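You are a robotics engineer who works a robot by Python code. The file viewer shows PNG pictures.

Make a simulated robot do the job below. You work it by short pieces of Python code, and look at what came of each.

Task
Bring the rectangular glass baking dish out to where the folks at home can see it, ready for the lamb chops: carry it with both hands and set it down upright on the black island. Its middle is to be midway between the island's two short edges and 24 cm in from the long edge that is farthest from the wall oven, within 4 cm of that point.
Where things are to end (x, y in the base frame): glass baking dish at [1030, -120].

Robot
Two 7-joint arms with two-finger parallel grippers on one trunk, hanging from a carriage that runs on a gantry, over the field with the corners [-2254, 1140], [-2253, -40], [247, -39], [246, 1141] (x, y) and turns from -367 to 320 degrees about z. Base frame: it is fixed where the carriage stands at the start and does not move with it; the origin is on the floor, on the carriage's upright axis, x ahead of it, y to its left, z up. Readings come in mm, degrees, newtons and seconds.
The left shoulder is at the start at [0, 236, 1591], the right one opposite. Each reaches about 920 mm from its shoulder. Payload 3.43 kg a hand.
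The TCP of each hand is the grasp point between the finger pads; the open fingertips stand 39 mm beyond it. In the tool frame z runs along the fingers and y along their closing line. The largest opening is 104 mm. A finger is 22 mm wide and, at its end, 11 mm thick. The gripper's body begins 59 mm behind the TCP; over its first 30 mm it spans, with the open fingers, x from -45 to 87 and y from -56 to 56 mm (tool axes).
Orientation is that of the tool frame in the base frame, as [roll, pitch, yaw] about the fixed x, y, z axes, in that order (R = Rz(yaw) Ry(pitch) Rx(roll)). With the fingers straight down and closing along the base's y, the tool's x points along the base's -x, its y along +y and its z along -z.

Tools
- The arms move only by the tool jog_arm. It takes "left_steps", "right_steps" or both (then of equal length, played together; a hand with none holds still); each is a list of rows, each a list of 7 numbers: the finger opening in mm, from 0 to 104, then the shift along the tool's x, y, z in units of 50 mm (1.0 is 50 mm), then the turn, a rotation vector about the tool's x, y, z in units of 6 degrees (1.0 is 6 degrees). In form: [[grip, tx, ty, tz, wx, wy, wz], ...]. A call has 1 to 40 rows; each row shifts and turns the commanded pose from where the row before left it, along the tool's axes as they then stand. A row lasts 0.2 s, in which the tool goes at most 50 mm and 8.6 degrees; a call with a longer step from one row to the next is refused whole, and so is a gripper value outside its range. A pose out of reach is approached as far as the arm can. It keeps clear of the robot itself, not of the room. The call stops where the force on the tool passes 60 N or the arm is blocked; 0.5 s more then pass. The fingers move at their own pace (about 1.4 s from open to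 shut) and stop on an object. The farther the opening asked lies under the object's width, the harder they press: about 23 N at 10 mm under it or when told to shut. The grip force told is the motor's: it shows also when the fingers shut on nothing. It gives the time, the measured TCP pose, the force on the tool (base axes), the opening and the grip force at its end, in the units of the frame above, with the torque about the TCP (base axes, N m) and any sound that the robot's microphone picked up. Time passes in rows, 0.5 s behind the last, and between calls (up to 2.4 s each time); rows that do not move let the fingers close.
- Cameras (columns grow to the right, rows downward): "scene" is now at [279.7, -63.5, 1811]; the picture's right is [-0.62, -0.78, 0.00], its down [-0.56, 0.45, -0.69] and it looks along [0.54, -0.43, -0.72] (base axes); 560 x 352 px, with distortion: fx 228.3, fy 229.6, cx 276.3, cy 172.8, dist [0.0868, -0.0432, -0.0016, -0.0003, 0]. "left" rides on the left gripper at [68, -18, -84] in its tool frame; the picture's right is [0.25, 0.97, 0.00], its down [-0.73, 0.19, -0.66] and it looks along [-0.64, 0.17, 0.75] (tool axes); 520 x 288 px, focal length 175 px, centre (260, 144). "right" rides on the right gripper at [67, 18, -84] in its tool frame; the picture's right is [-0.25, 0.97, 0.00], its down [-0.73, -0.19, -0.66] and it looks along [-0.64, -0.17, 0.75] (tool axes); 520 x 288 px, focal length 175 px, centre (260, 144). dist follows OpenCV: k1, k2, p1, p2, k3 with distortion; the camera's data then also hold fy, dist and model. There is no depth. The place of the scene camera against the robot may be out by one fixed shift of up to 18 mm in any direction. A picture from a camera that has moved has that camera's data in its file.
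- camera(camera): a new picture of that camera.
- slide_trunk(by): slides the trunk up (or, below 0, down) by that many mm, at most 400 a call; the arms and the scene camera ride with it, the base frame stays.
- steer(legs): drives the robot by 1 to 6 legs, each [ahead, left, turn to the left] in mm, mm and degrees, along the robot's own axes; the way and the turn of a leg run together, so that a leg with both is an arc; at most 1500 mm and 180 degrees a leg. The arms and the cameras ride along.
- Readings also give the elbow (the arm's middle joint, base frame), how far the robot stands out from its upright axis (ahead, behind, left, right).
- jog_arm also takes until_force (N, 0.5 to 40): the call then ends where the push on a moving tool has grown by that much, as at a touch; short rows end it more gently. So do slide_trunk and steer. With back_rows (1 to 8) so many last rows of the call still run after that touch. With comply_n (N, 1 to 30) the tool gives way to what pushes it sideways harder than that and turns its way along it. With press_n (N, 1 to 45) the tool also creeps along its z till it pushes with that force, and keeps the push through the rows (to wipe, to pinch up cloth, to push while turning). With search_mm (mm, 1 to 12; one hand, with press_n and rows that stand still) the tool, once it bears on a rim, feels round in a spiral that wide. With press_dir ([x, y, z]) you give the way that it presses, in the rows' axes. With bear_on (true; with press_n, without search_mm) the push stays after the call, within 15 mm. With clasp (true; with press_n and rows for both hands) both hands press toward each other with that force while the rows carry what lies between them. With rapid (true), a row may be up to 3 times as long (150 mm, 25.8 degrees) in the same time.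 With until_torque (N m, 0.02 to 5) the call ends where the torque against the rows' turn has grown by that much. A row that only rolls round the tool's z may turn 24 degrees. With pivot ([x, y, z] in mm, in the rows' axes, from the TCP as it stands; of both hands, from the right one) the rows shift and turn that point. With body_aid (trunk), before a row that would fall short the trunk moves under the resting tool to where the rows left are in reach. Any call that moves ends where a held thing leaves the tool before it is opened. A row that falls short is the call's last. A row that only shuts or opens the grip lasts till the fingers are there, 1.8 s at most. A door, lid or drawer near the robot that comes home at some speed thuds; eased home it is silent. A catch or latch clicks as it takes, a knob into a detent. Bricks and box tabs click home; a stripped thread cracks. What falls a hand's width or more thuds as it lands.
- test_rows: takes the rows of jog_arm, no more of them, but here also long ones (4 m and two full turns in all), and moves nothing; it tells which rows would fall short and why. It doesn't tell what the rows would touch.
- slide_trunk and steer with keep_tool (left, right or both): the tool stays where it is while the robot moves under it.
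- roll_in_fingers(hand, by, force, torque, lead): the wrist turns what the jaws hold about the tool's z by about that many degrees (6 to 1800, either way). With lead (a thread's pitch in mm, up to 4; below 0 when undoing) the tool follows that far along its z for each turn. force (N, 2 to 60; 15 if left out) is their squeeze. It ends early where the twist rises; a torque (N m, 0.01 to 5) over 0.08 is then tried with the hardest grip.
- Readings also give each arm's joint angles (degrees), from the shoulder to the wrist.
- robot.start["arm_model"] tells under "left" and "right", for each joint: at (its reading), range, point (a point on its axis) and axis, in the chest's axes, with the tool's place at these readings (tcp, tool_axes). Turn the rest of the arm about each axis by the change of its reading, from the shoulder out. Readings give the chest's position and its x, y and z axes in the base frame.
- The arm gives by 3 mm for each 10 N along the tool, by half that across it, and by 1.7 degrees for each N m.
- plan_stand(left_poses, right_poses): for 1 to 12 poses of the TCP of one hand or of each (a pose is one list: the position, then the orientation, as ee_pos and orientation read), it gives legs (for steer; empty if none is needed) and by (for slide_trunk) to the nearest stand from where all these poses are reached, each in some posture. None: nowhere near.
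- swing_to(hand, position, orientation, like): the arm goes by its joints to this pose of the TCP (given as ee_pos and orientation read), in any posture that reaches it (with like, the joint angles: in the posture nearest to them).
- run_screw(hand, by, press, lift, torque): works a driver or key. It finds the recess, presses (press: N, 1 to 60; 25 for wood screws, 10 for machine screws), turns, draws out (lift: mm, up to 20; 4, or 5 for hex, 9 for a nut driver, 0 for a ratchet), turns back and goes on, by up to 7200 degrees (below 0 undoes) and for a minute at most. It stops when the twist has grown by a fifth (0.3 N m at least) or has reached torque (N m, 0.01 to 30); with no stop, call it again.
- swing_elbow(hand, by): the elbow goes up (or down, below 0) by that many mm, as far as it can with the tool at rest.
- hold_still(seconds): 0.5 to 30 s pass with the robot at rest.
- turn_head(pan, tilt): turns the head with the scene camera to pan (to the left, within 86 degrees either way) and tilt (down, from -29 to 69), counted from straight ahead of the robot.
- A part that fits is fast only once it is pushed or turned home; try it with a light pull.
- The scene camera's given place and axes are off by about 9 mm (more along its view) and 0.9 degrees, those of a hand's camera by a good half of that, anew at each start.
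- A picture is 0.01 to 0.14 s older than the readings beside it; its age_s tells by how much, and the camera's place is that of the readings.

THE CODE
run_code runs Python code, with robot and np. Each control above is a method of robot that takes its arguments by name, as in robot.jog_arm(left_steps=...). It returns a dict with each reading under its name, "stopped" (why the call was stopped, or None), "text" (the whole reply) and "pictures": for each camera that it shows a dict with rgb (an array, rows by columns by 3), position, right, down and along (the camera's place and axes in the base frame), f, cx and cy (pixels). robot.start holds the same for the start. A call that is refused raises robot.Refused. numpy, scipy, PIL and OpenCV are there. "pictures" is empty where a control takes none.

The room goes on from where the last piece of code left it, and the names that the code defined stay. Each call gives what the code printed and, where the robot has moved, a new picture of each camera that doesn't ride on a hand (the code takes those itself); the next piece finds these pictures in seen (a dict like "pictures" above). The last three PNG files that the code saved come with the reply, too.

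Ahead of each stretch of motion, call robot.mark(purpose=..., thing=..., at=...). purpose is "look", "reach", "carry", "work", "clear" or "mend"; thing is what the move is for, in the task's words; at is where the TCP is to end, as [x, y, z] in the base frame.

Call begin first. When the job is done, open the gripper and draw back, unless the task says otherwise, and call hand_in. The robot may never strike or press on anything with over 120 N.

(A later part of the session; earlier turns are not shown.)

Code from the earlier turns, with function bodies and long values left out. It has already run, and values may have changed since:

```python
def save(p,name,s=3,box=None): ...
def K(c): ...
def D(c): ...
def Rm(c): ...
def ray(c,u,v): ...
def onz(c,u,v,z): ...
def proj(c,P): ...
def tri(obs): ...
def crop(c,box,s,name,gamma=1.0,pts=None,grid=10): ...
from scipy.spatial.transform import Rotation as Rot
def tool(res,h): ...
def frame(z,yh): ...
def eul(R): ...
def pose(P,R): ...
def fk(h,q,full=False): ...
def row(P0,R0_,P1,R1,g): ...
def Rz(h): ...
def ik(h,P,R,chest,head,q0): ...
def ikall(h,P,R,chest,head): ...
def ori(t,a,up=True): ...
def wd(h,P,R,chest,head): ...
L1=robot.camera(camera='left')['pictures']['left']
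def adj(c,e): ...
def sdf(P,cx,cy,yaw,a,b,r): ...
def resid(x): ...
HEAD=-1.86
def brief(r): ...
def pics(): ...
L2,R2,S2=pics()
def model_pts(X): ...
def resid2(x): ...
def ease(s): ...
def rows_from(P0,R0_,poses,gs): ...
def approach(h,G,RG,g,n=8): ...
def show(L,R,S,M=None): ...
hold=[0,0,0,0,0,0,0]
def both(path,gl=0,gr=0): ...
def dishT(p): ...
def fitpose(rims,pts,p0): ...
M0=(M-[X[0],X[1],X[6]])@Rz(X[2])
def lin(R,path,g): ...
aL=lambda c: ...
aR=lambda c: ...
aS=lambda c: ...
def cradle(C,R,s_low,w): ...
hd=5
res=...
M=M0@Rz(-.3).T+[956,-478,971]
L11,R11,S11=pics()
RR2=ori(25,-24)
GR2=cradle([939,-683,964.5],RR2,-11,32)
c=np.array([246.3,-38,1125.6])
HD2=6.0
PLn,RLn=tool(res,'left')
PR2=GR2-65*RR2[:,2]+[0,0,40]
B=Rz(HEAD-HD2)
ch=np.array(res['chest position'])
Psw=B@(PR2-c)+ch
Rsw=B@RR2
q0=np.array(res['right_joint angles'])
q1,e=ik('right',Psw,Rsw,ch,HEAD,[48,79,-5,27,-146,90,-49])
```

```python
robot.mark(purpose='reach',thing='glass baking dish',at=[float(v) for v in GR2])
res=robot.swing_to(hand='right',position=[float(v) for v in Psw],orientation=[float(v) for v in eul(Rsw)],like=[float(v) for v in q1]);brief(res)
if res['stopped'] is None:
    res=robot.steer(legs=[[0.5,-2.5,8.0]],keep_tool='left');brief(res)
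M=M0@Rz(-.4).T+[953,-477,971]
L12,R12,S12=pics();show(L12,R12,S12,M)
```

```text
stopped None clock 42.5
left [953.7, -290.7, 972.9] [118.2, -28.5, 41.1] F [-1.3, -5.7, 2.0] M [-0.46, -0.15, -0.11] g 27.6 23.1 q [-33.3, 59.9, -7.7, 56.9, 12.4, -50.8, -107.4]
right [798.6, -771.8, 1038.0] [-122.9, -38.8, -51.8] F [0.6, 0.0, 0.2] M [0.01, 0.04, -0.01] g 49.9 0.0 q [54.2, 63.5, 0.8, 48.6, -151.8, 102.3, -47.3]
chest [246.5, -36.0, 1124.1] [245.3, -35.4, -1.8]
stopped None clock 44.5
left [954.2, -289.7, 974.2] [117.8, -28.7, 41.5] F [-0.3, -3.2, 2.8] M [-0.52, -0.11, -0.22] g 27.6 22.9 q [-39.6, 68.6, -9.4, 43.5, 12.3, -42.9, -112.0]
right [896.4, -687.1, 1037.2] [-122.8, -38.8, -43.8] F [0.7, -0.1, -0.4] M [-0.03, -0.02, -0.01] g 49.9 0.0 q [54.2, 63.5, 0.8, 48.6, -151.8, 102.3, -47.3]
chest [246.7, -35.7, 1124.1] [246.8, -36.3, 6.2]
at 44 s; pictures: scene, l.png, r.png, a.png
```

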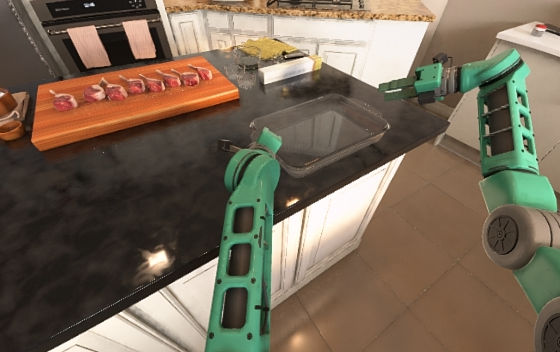

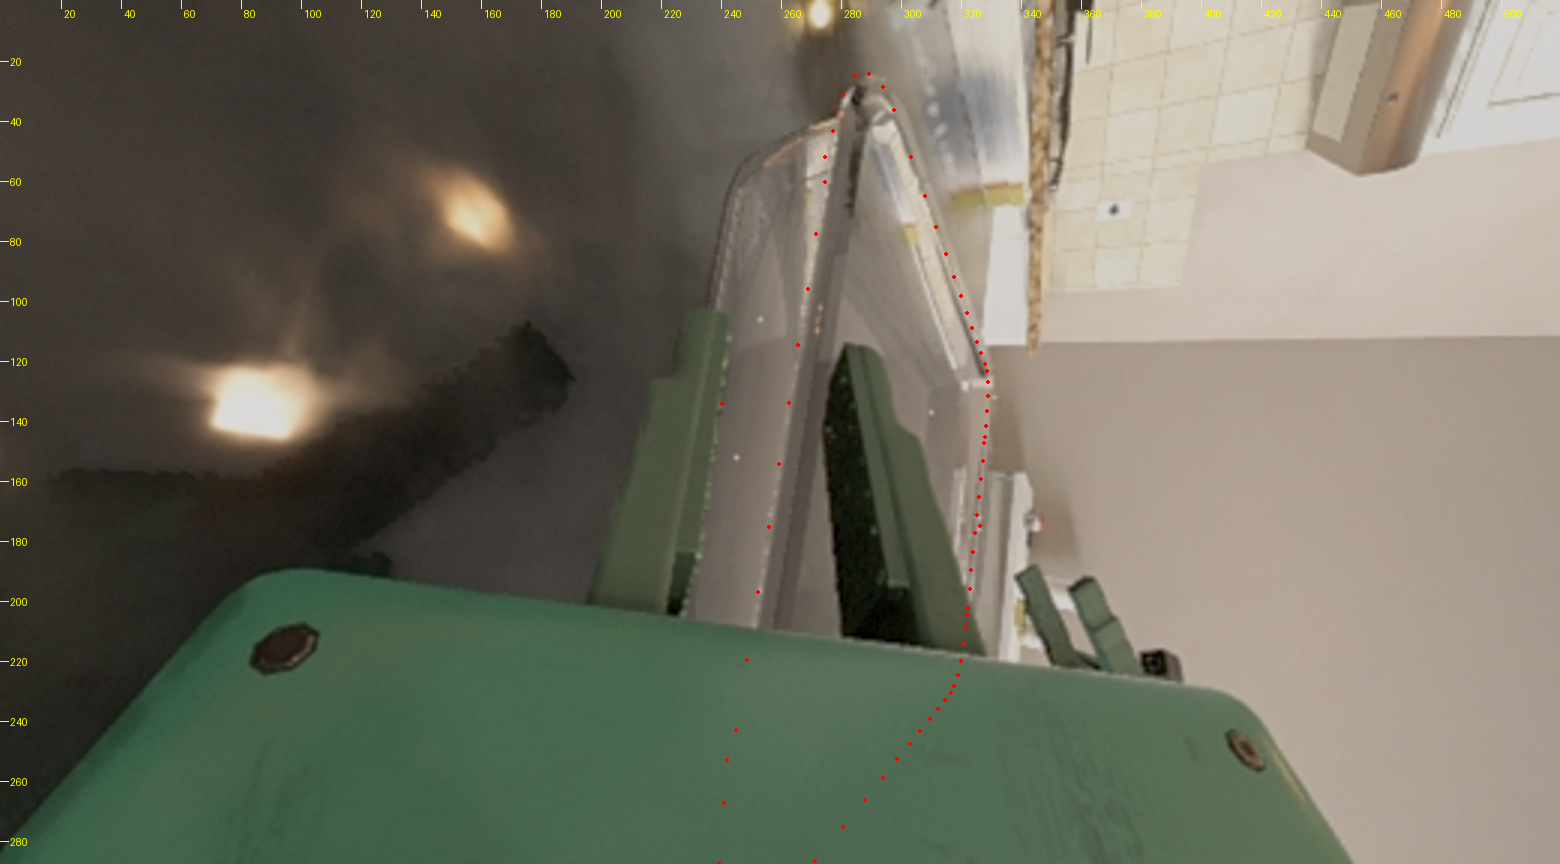

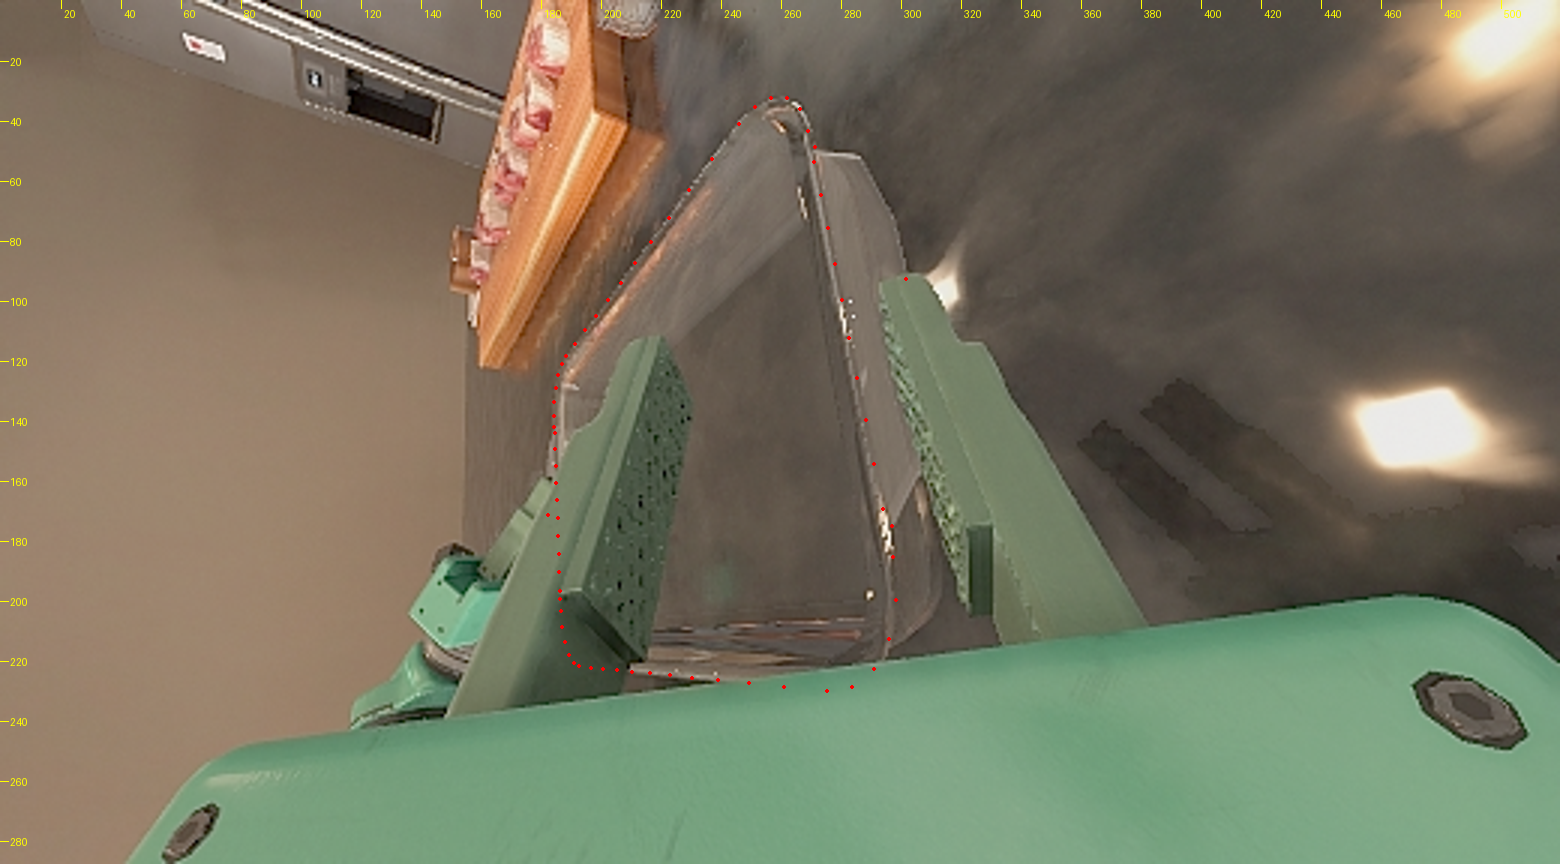

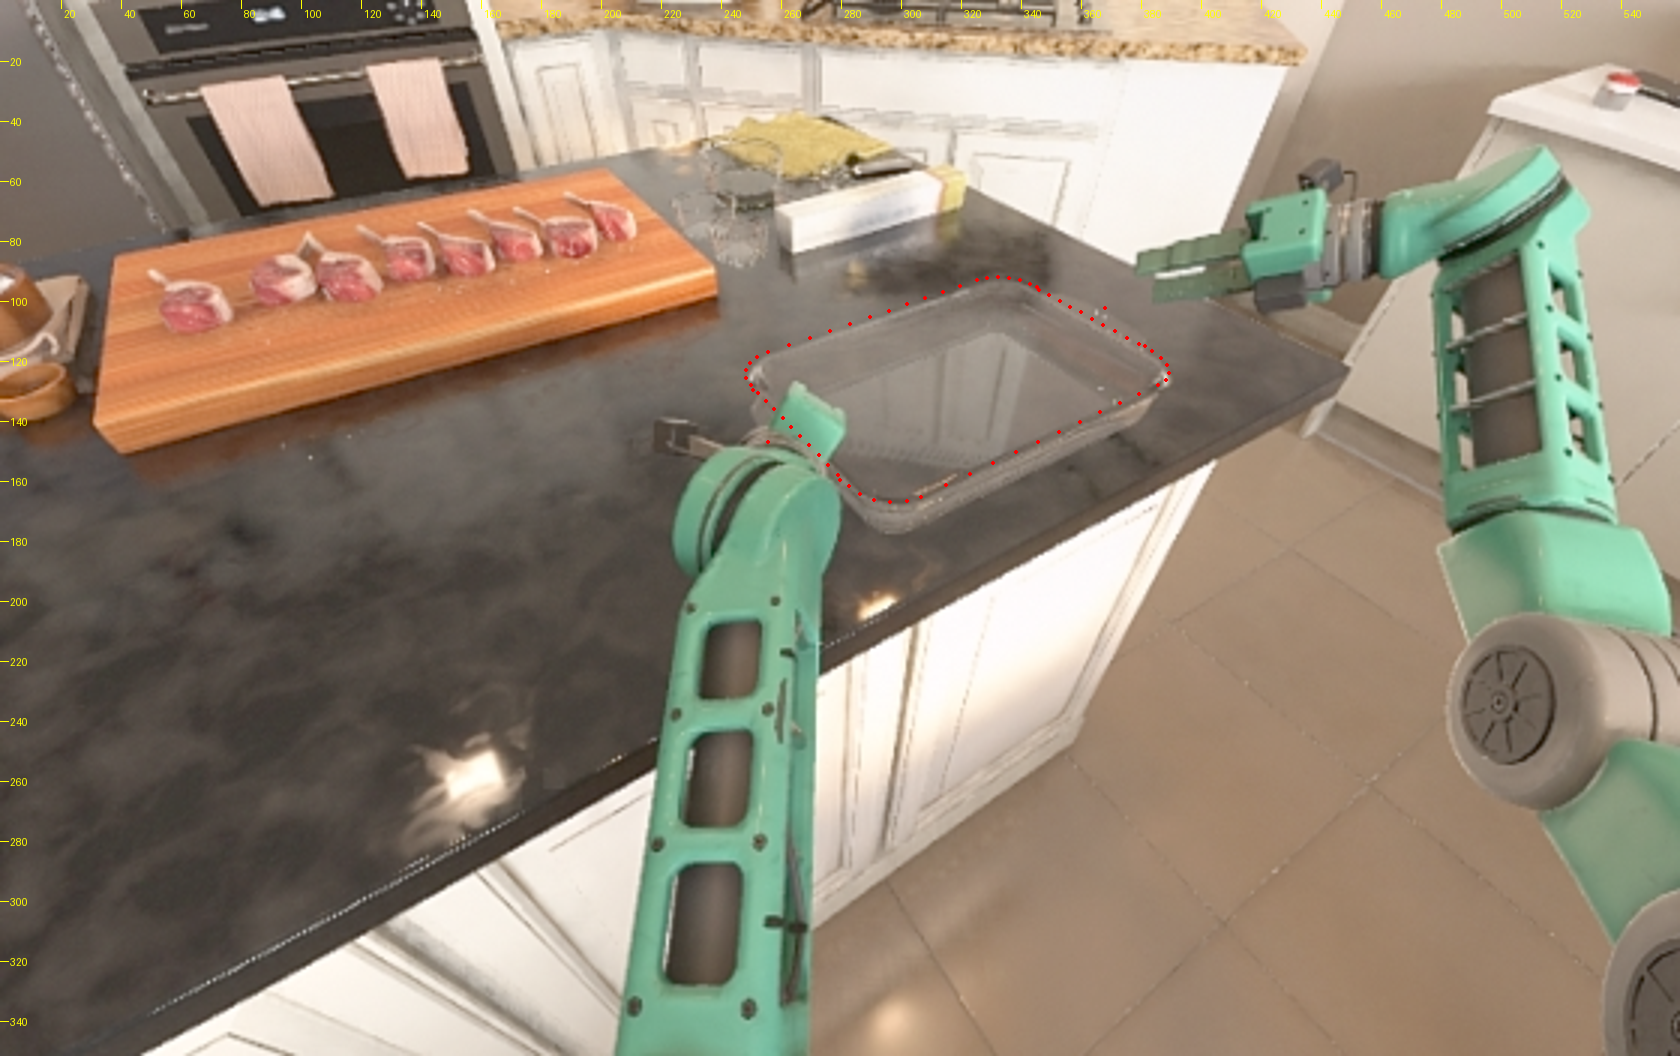

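```python
GR2=cradle([941,-683,966],RR2,-11,32)
ar=approach('right',GR2,RR2,54,9)
t=robot.test_rows(right_steps=ar)['text'];print(t,GR2,wd('right',GR2,RR2,res['chest position'],6.2))
if t.startswith('every'):
    robot.mark(purpose='reach',thing='glass baking dish',at=[float(v) for v in GR2])
    res=robot.jog_arm(right_steps=ar);brief(res)
    L13,R13,S13=pics();show(L13,R13,S13,M)
```

```text
right [-21.6  27.7  79.5]
every row is in reach [ 950.1 -666.9  971.9] 693.1474148039912
stopped None clock 47.3
left [954.1, -289.6, 974.2] [117.3, -28.3, 41.7] F [1.0, -3.2, -1.1] M [-0.3, -0.01, -0.07] g 27.1 23.1 q [-39.5, 68.4, -9.4, 43.7, 12.7, -42.4, -112.2]
right [950.3, -667.7, 973.2] [-122.8, -38.8, -44.2] F [-1.0, -0.2, 0.3] M [-0.02, 0.05, 0.04] g 53.6 0.1 q [49.7, 69.5, -5.1, 36.0, -145.9, 88.8, -50.1]
chest [246.6, -35.6, 1124.1] [246.8, -36.3, 6.2]
at 47 s; pictures: scene, l.png, r.png, a.png
```

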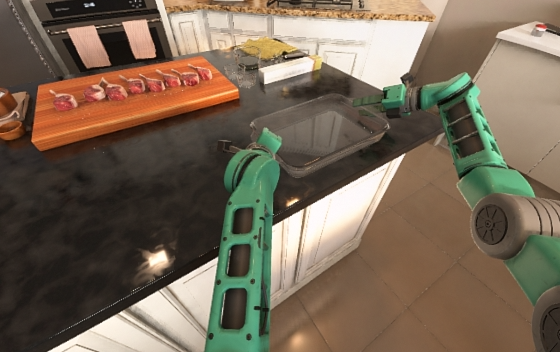

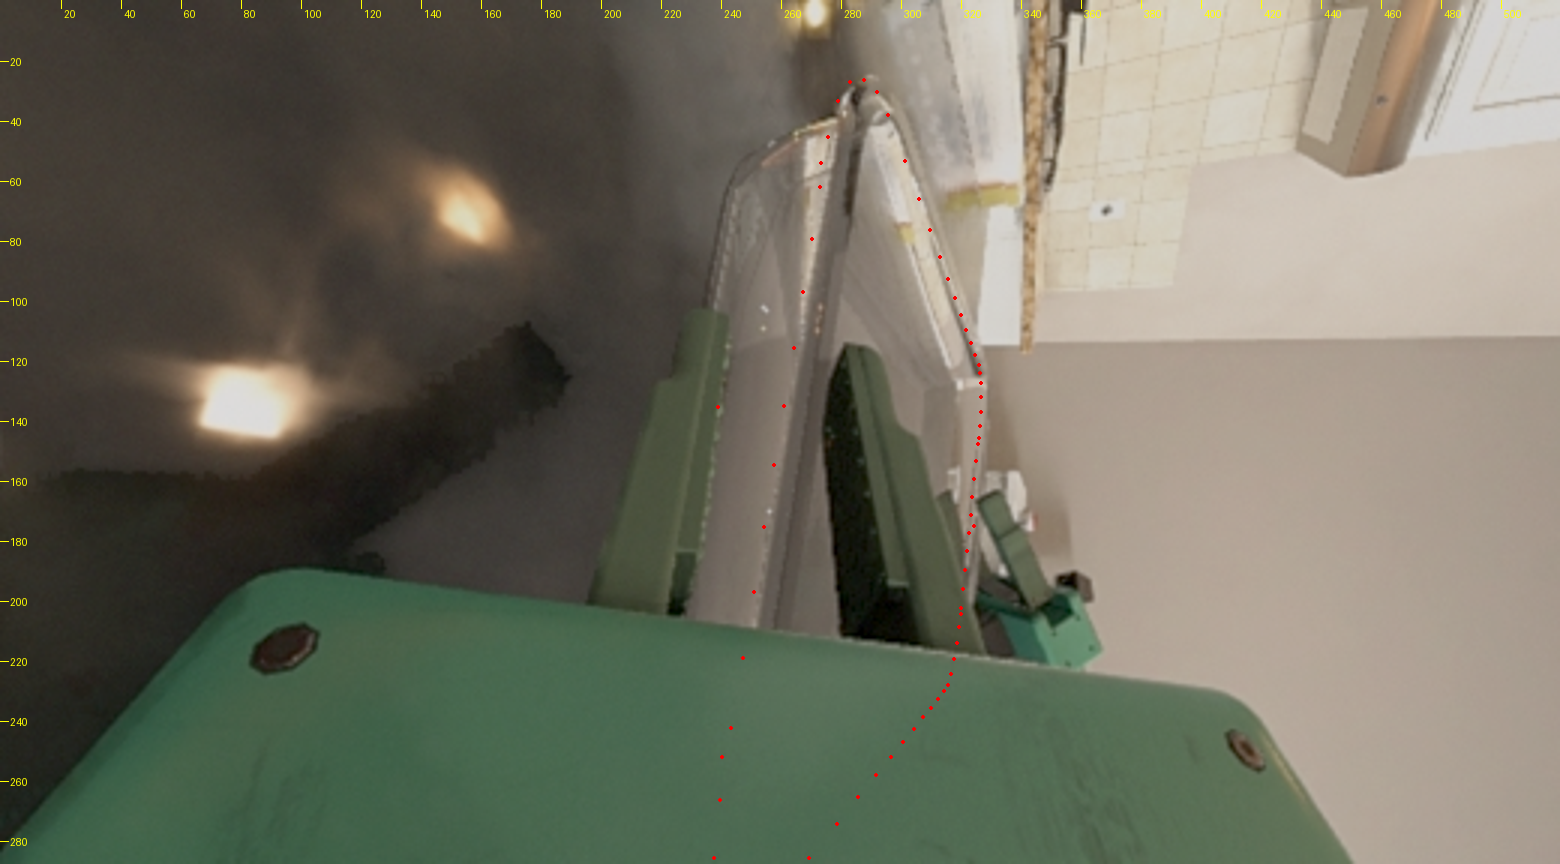

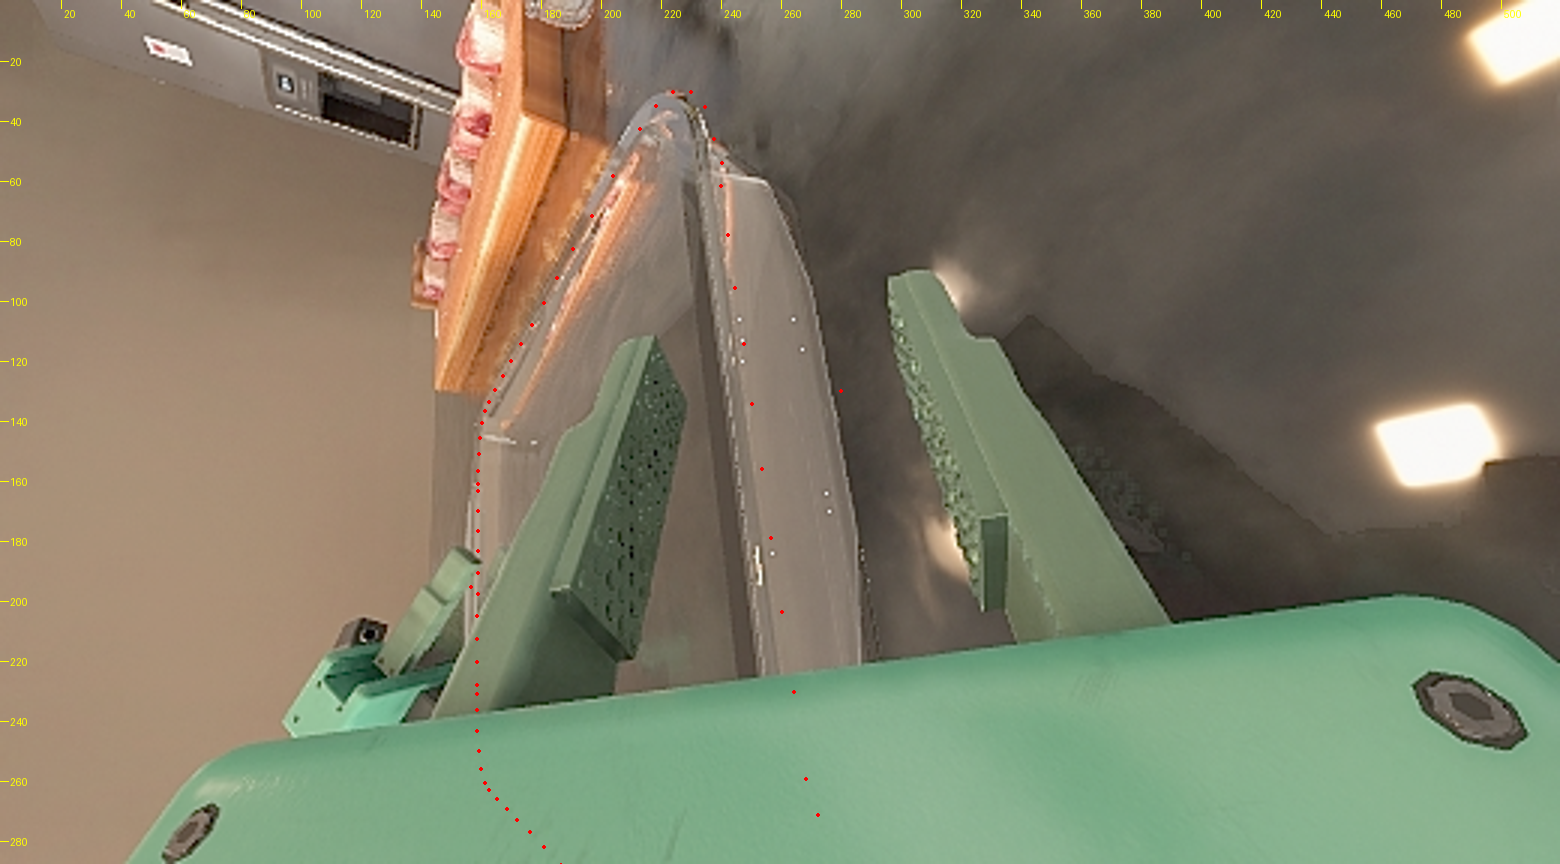

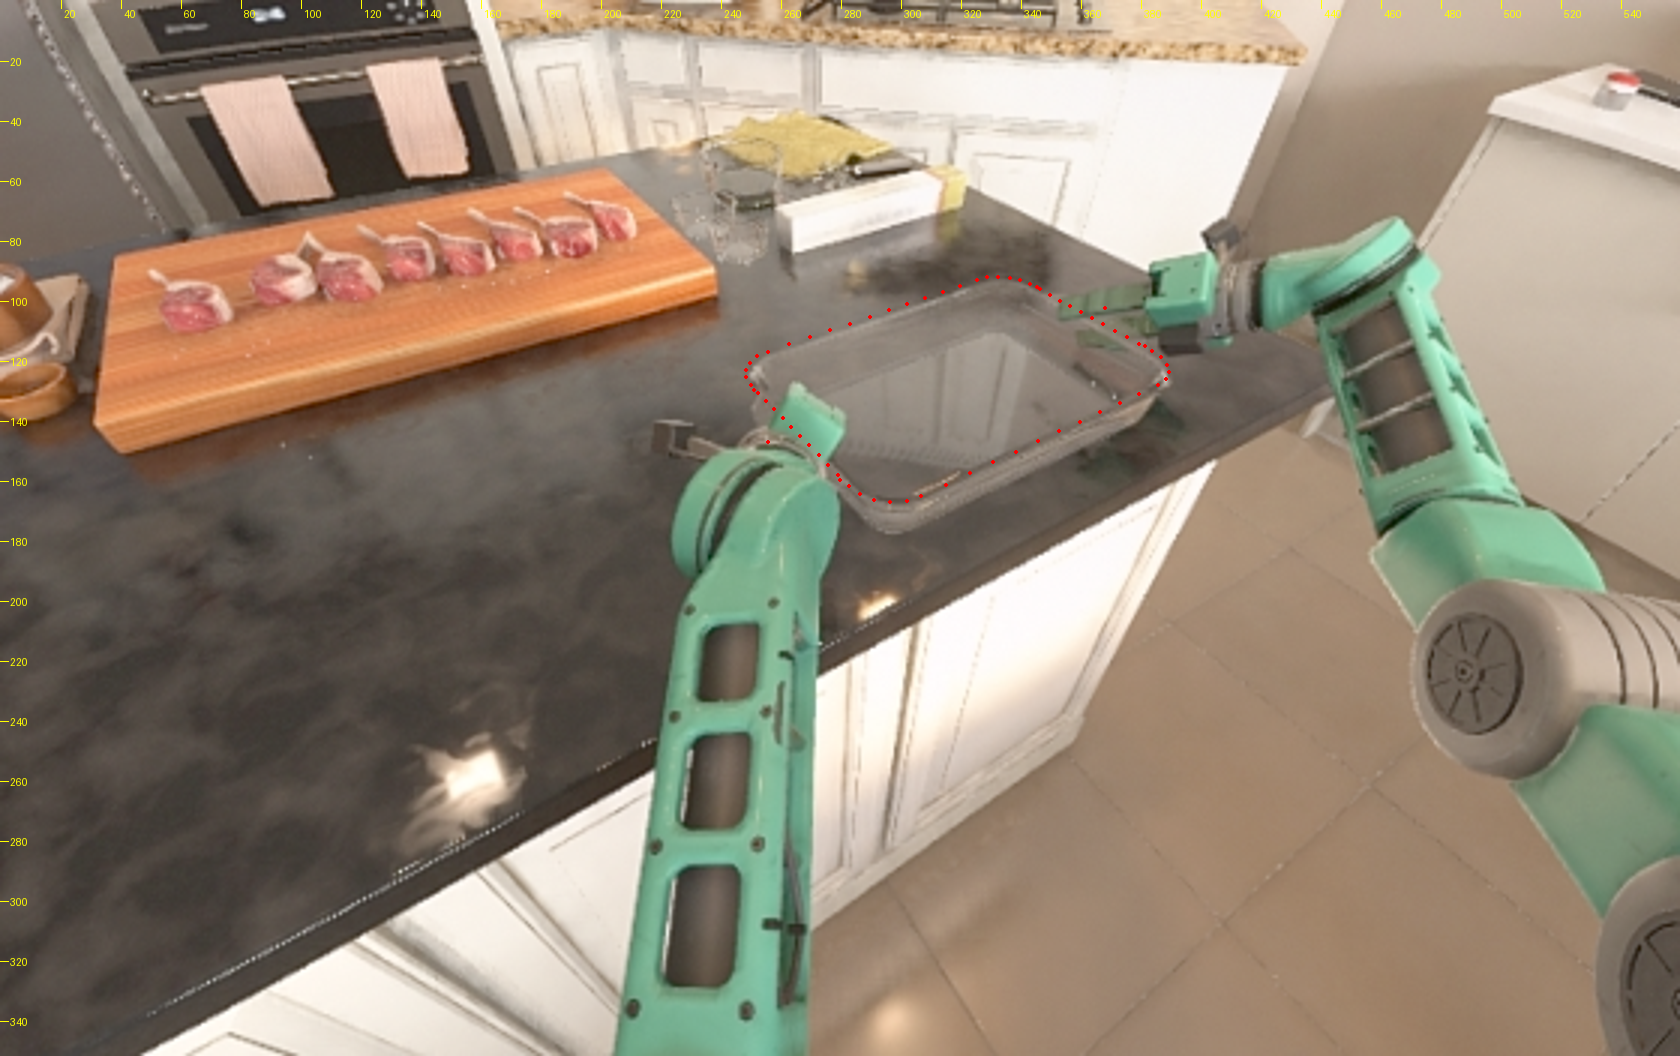

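```python
_,RRc=tool(res,'right');RLc=Rot.from_euler('xyz',[118.4,-28.7,41.4],degrees=True).as_matrix()
res=robot.jog_arm(right_steps=[[0,0,-3/50,0,0,0,0]]+[hold]*3);brief(res);grasp=res
L14,R14,S14=pics()
DELTA=np.array([1030-953,-120+477,0])
if 25<res['right_grip_width']<37 and res['left_grip_width']>24 and res['stopped'] is None:
    robot.mark(purpose='carry',thing='glass baking dish',at=[float(v) for v in np.array(grasp['left_ee_pos'])+DELTA])
    ss=np.arange(1,9)/8
    st=dict(left_steps=lin(RLc,[[0,-1*min(1,4*s),50*ease(s)] for s in ss],0),right_steps=lin(RRc,[[0,.5*min(1,4*s),50*ease(s)] for s in ss],0))
    t=robot.test_rows(**st)['text'];print(t)
    if t.startswith('every'): res=robot.jog_arm(**st);brief(res)
L15,R15,S15=pics();show(L15,R15,S15,M+[0,0,49])
```

```text
stopped None clock 48.3
left [954.1, -289.6, 974.2] [117.2, -28.4, 41.7] F [0.3, -3.1, -0.6] M [-0.34, 0.02, -0.06] g 27.1 22.5 q [-39.5, 68.4, -9.4, 43.6, 12.8, -42.3, -112.2]
right [950.3, -665.6, 974.2] [-122.7, -38.4, -44.2] F [-1.4, 1.3, 2.3] M [0.24, 0.08, -0.09] g 31.1 22.8 q [49.6, 69.0, -4.7, 36.8, -146.3, 89.3, -49.4]
chest [246.7, -35.5, 1123.8] [246.7, -36.3, 6.2]
every row is in reach
stopped None clock 50.4
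left [952.0, -288.5, 1021.5] [117.4, -28.3, 41.6] F [0.5, 2.1, -7.8] M [-0.34, -0.02, -0.09] g 27.1 22.8 q [-39.5, 70.4, -7.0, 44.2, 14.4, -48.3, -110.4]
right [947.6, -663.9, 1022.9] [-122.4, -38.2, -44.5] F [0.9, -1.8, -7.0] M [0.31, 0.02, 0.01] g 31.1 23.2 q [49.7, 70.8, -2.3, 37.5, -148.4, 92.6, -46.2]
chest [245.1, -34.6, 1125.5] [246.8, -36.3, 6.2]
at 50 s; pictures: scene, l.png, r.png, a.png
```

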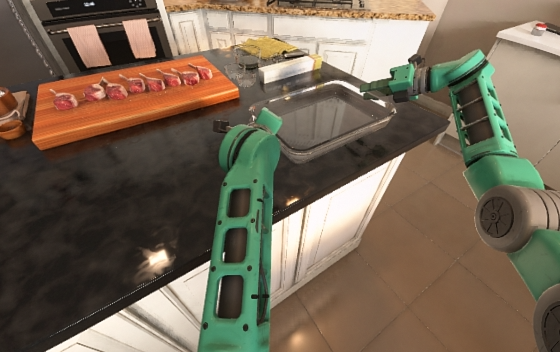

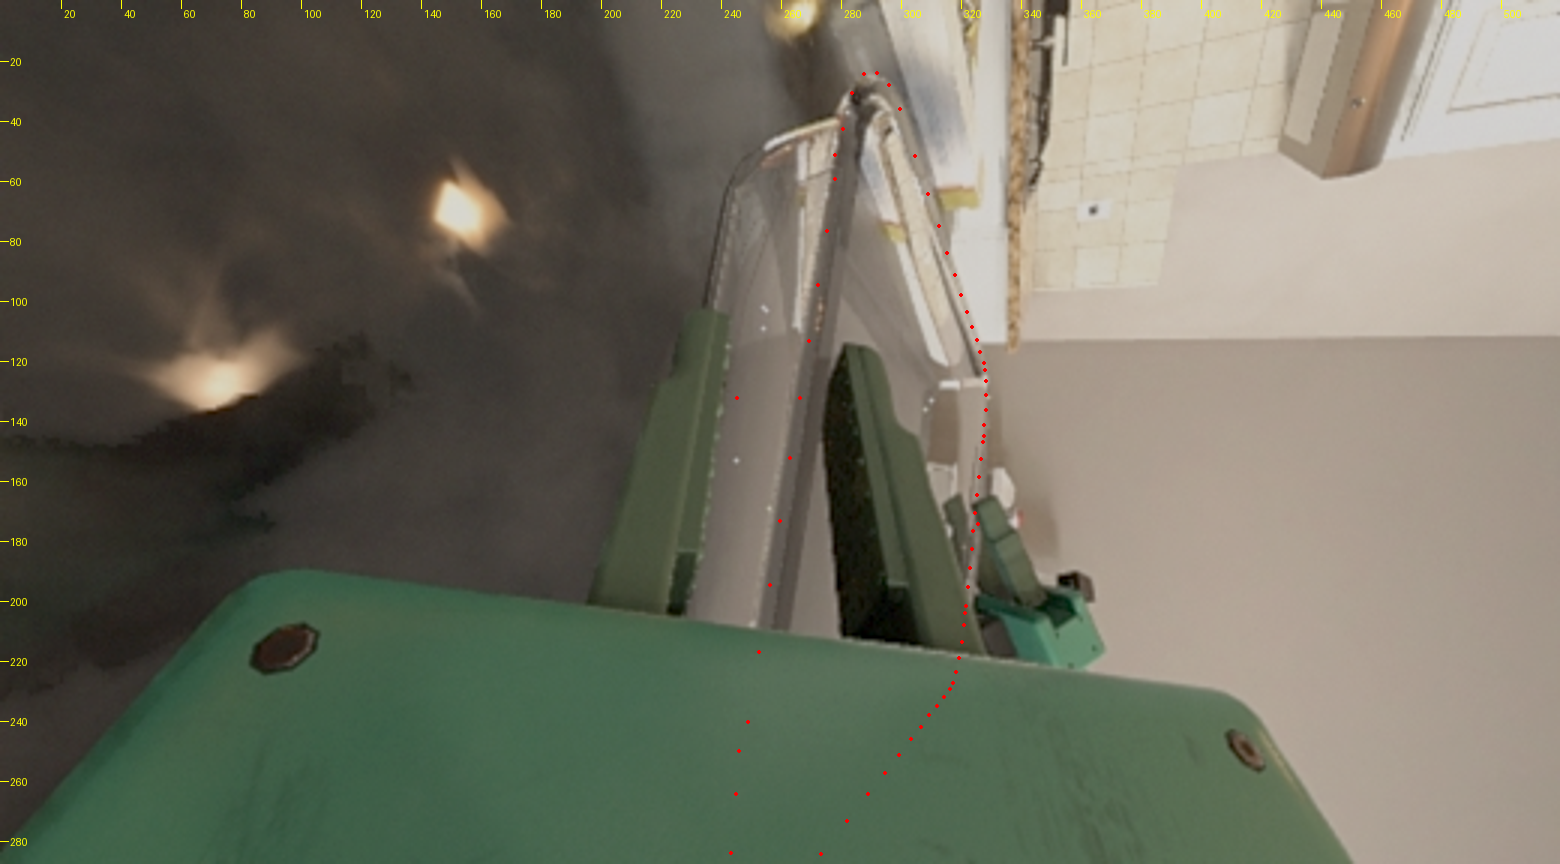

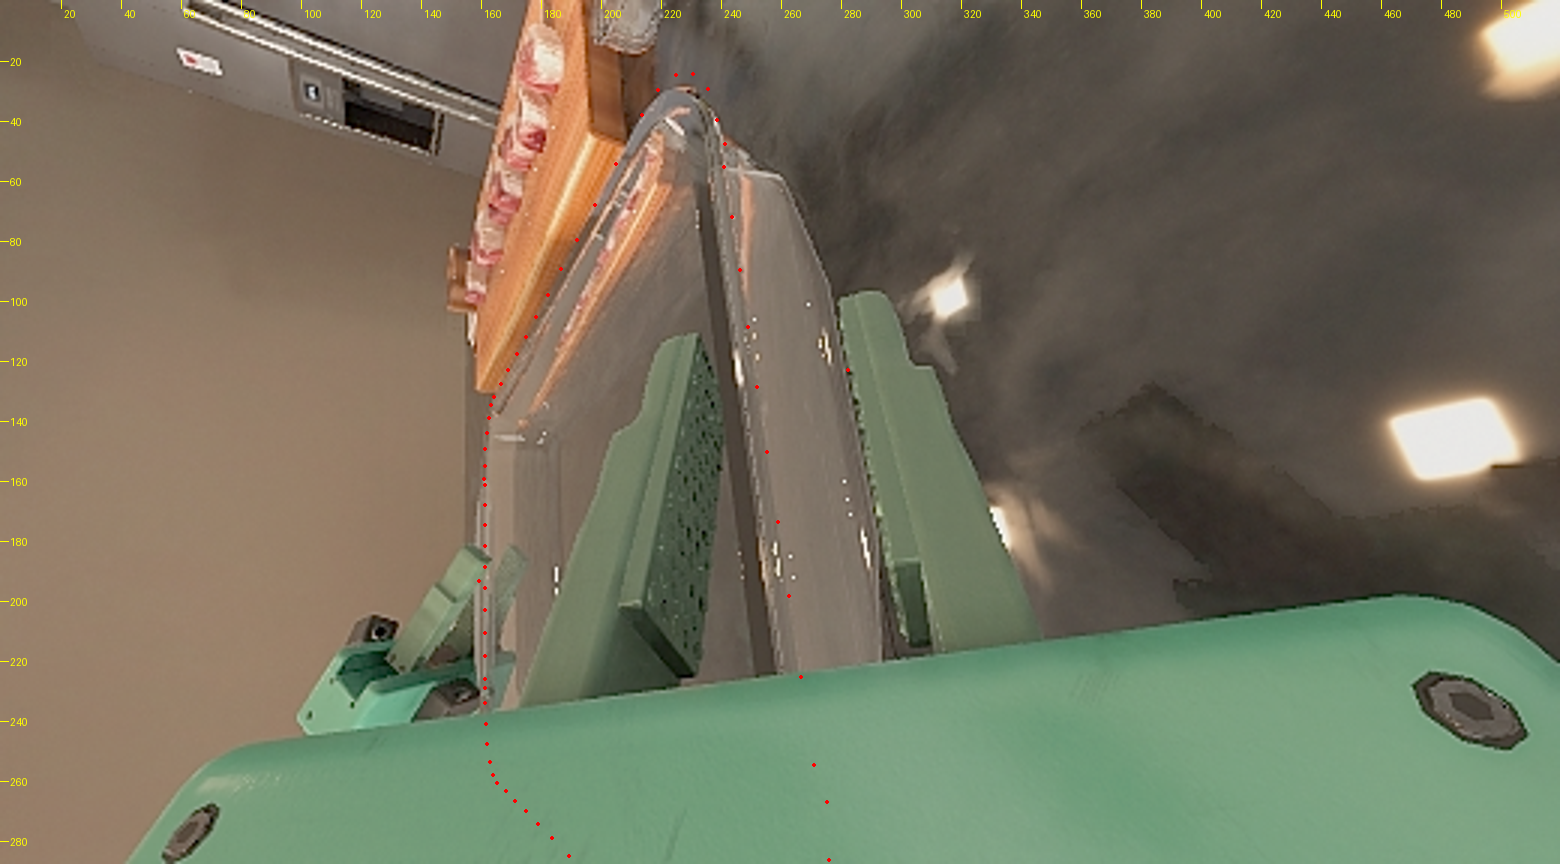

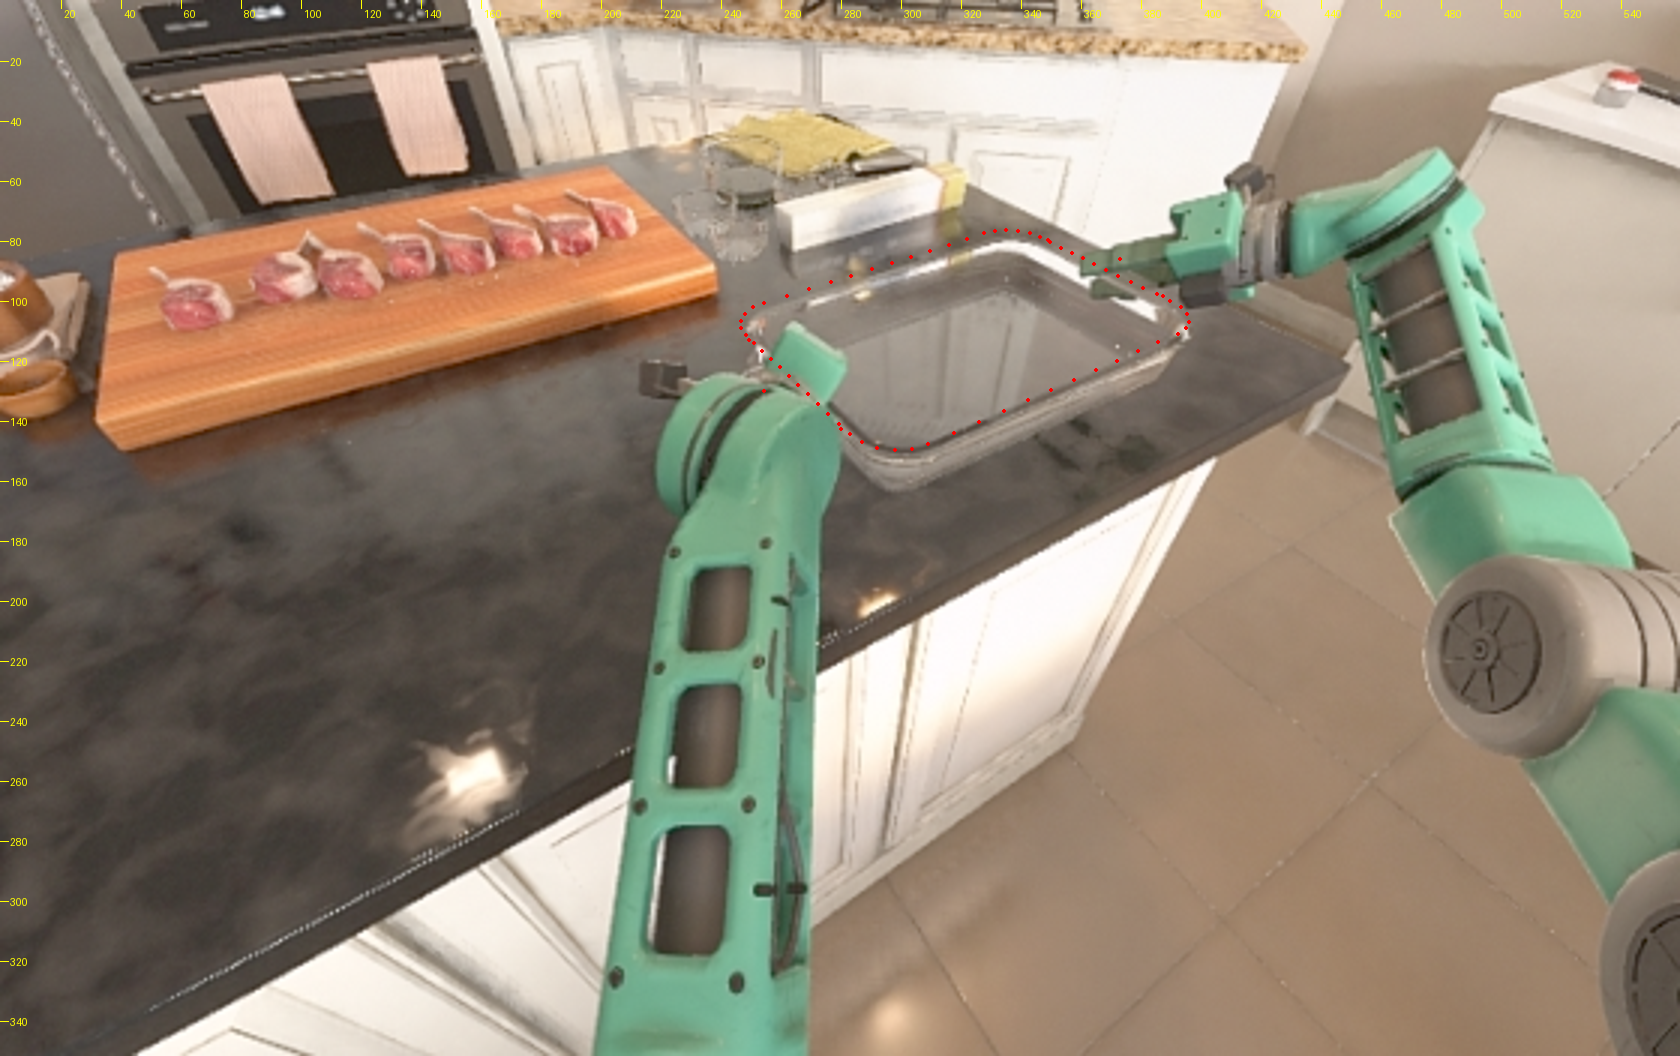

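```python
res=robot.steer(legs=[[17,164,0]]);brief(res)
def dish_now(r): return np.array([953,-477,971.])+sum(np.array(r[h+'_ee_pos'])-np.array(grasp[h+'_ee_pos']) for h in ('left','right'))/2
Dn=dish_now(res);print(Dn)
L16,R16,S16=pics();show(L16,R16,S16,np.vstack([M0@Rz(-.4).T+Dn,M0+[1030,-120,971]]))
d=np.array([1030,-120,971])-Dn
path=[[d[0]*ease(s),d[1]*ease(s),(d[2]+12)*ease((s-.55)/.6)] for s in np.arange(1,15)/12]
st=both(path);print(np.array(path));print(robot.test_rows(**st)['text'])
print('board',[onz(aS(S12),*uv,917) for uv in ((41,151),(239,98))], 'island corners',onz(aS(S12),449.5,122,917),onz(aL(L1),509,100.5,917),onz(aR(R2),327,194.5,917))
```

```text
stopped None clock 52.4
left [950.8, -124.6, 1022.4] [117.5, -28.2, 41.5] F [-0.6, 2.1, -7.0] M [-0.64, 0.01, -0.31] g 27.1 22.4 q [-39.6, 70.5, -6.9, 44.1, 14.4, -48.5, -110.3]
right [946.0, -500.0, 1023.4] [-122.5, -37.9, -44.3] F [0.9, -3.1, -8.8] M [0.47, -0.03, 0.07] g 31.1 23.2 q [49.7, 70.9, -2.3, 37.4, -148.6, 92.8, -46.2]
chest [244.9, 128.7, 1124.6] [243.4, 128.0, 6.5]
[ 949.2 -311.7 1019.7]
[[  1.6   3.8  -0. ]
 [  6.   14.2  -0. ]
 [ 12.6  30.   -0. ]
 [ 20.9  49.7  -0. ]
 [ 30.4  72.1  -0. ]
 [ 40.4  95.8  -0. ]
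 [ 50.4 119.6  -0.3]
 [ 59.9 142.   -3.6]
 [ 68.2 161.7  -9.5]
 [ 74.8 177.5 -16.8]
 [ 79.2 187.9 -24.4]
 [ 80.8 191.7 -31. ]
 [ 80.8 191.7 -35.4]
 [ 80.8 191.7 -36.7]]
every row is in reach
board [array([1321.7,  208.9,  917. ]), array([1307. , -392.9,  917. ])] island corners [ 778.4 -880.1  917. ] [785.9 666.8 917. ] [ 787.5 -894.7  917. ]
at 52 s; pictures: scene, l.png, r.png, a.png
```

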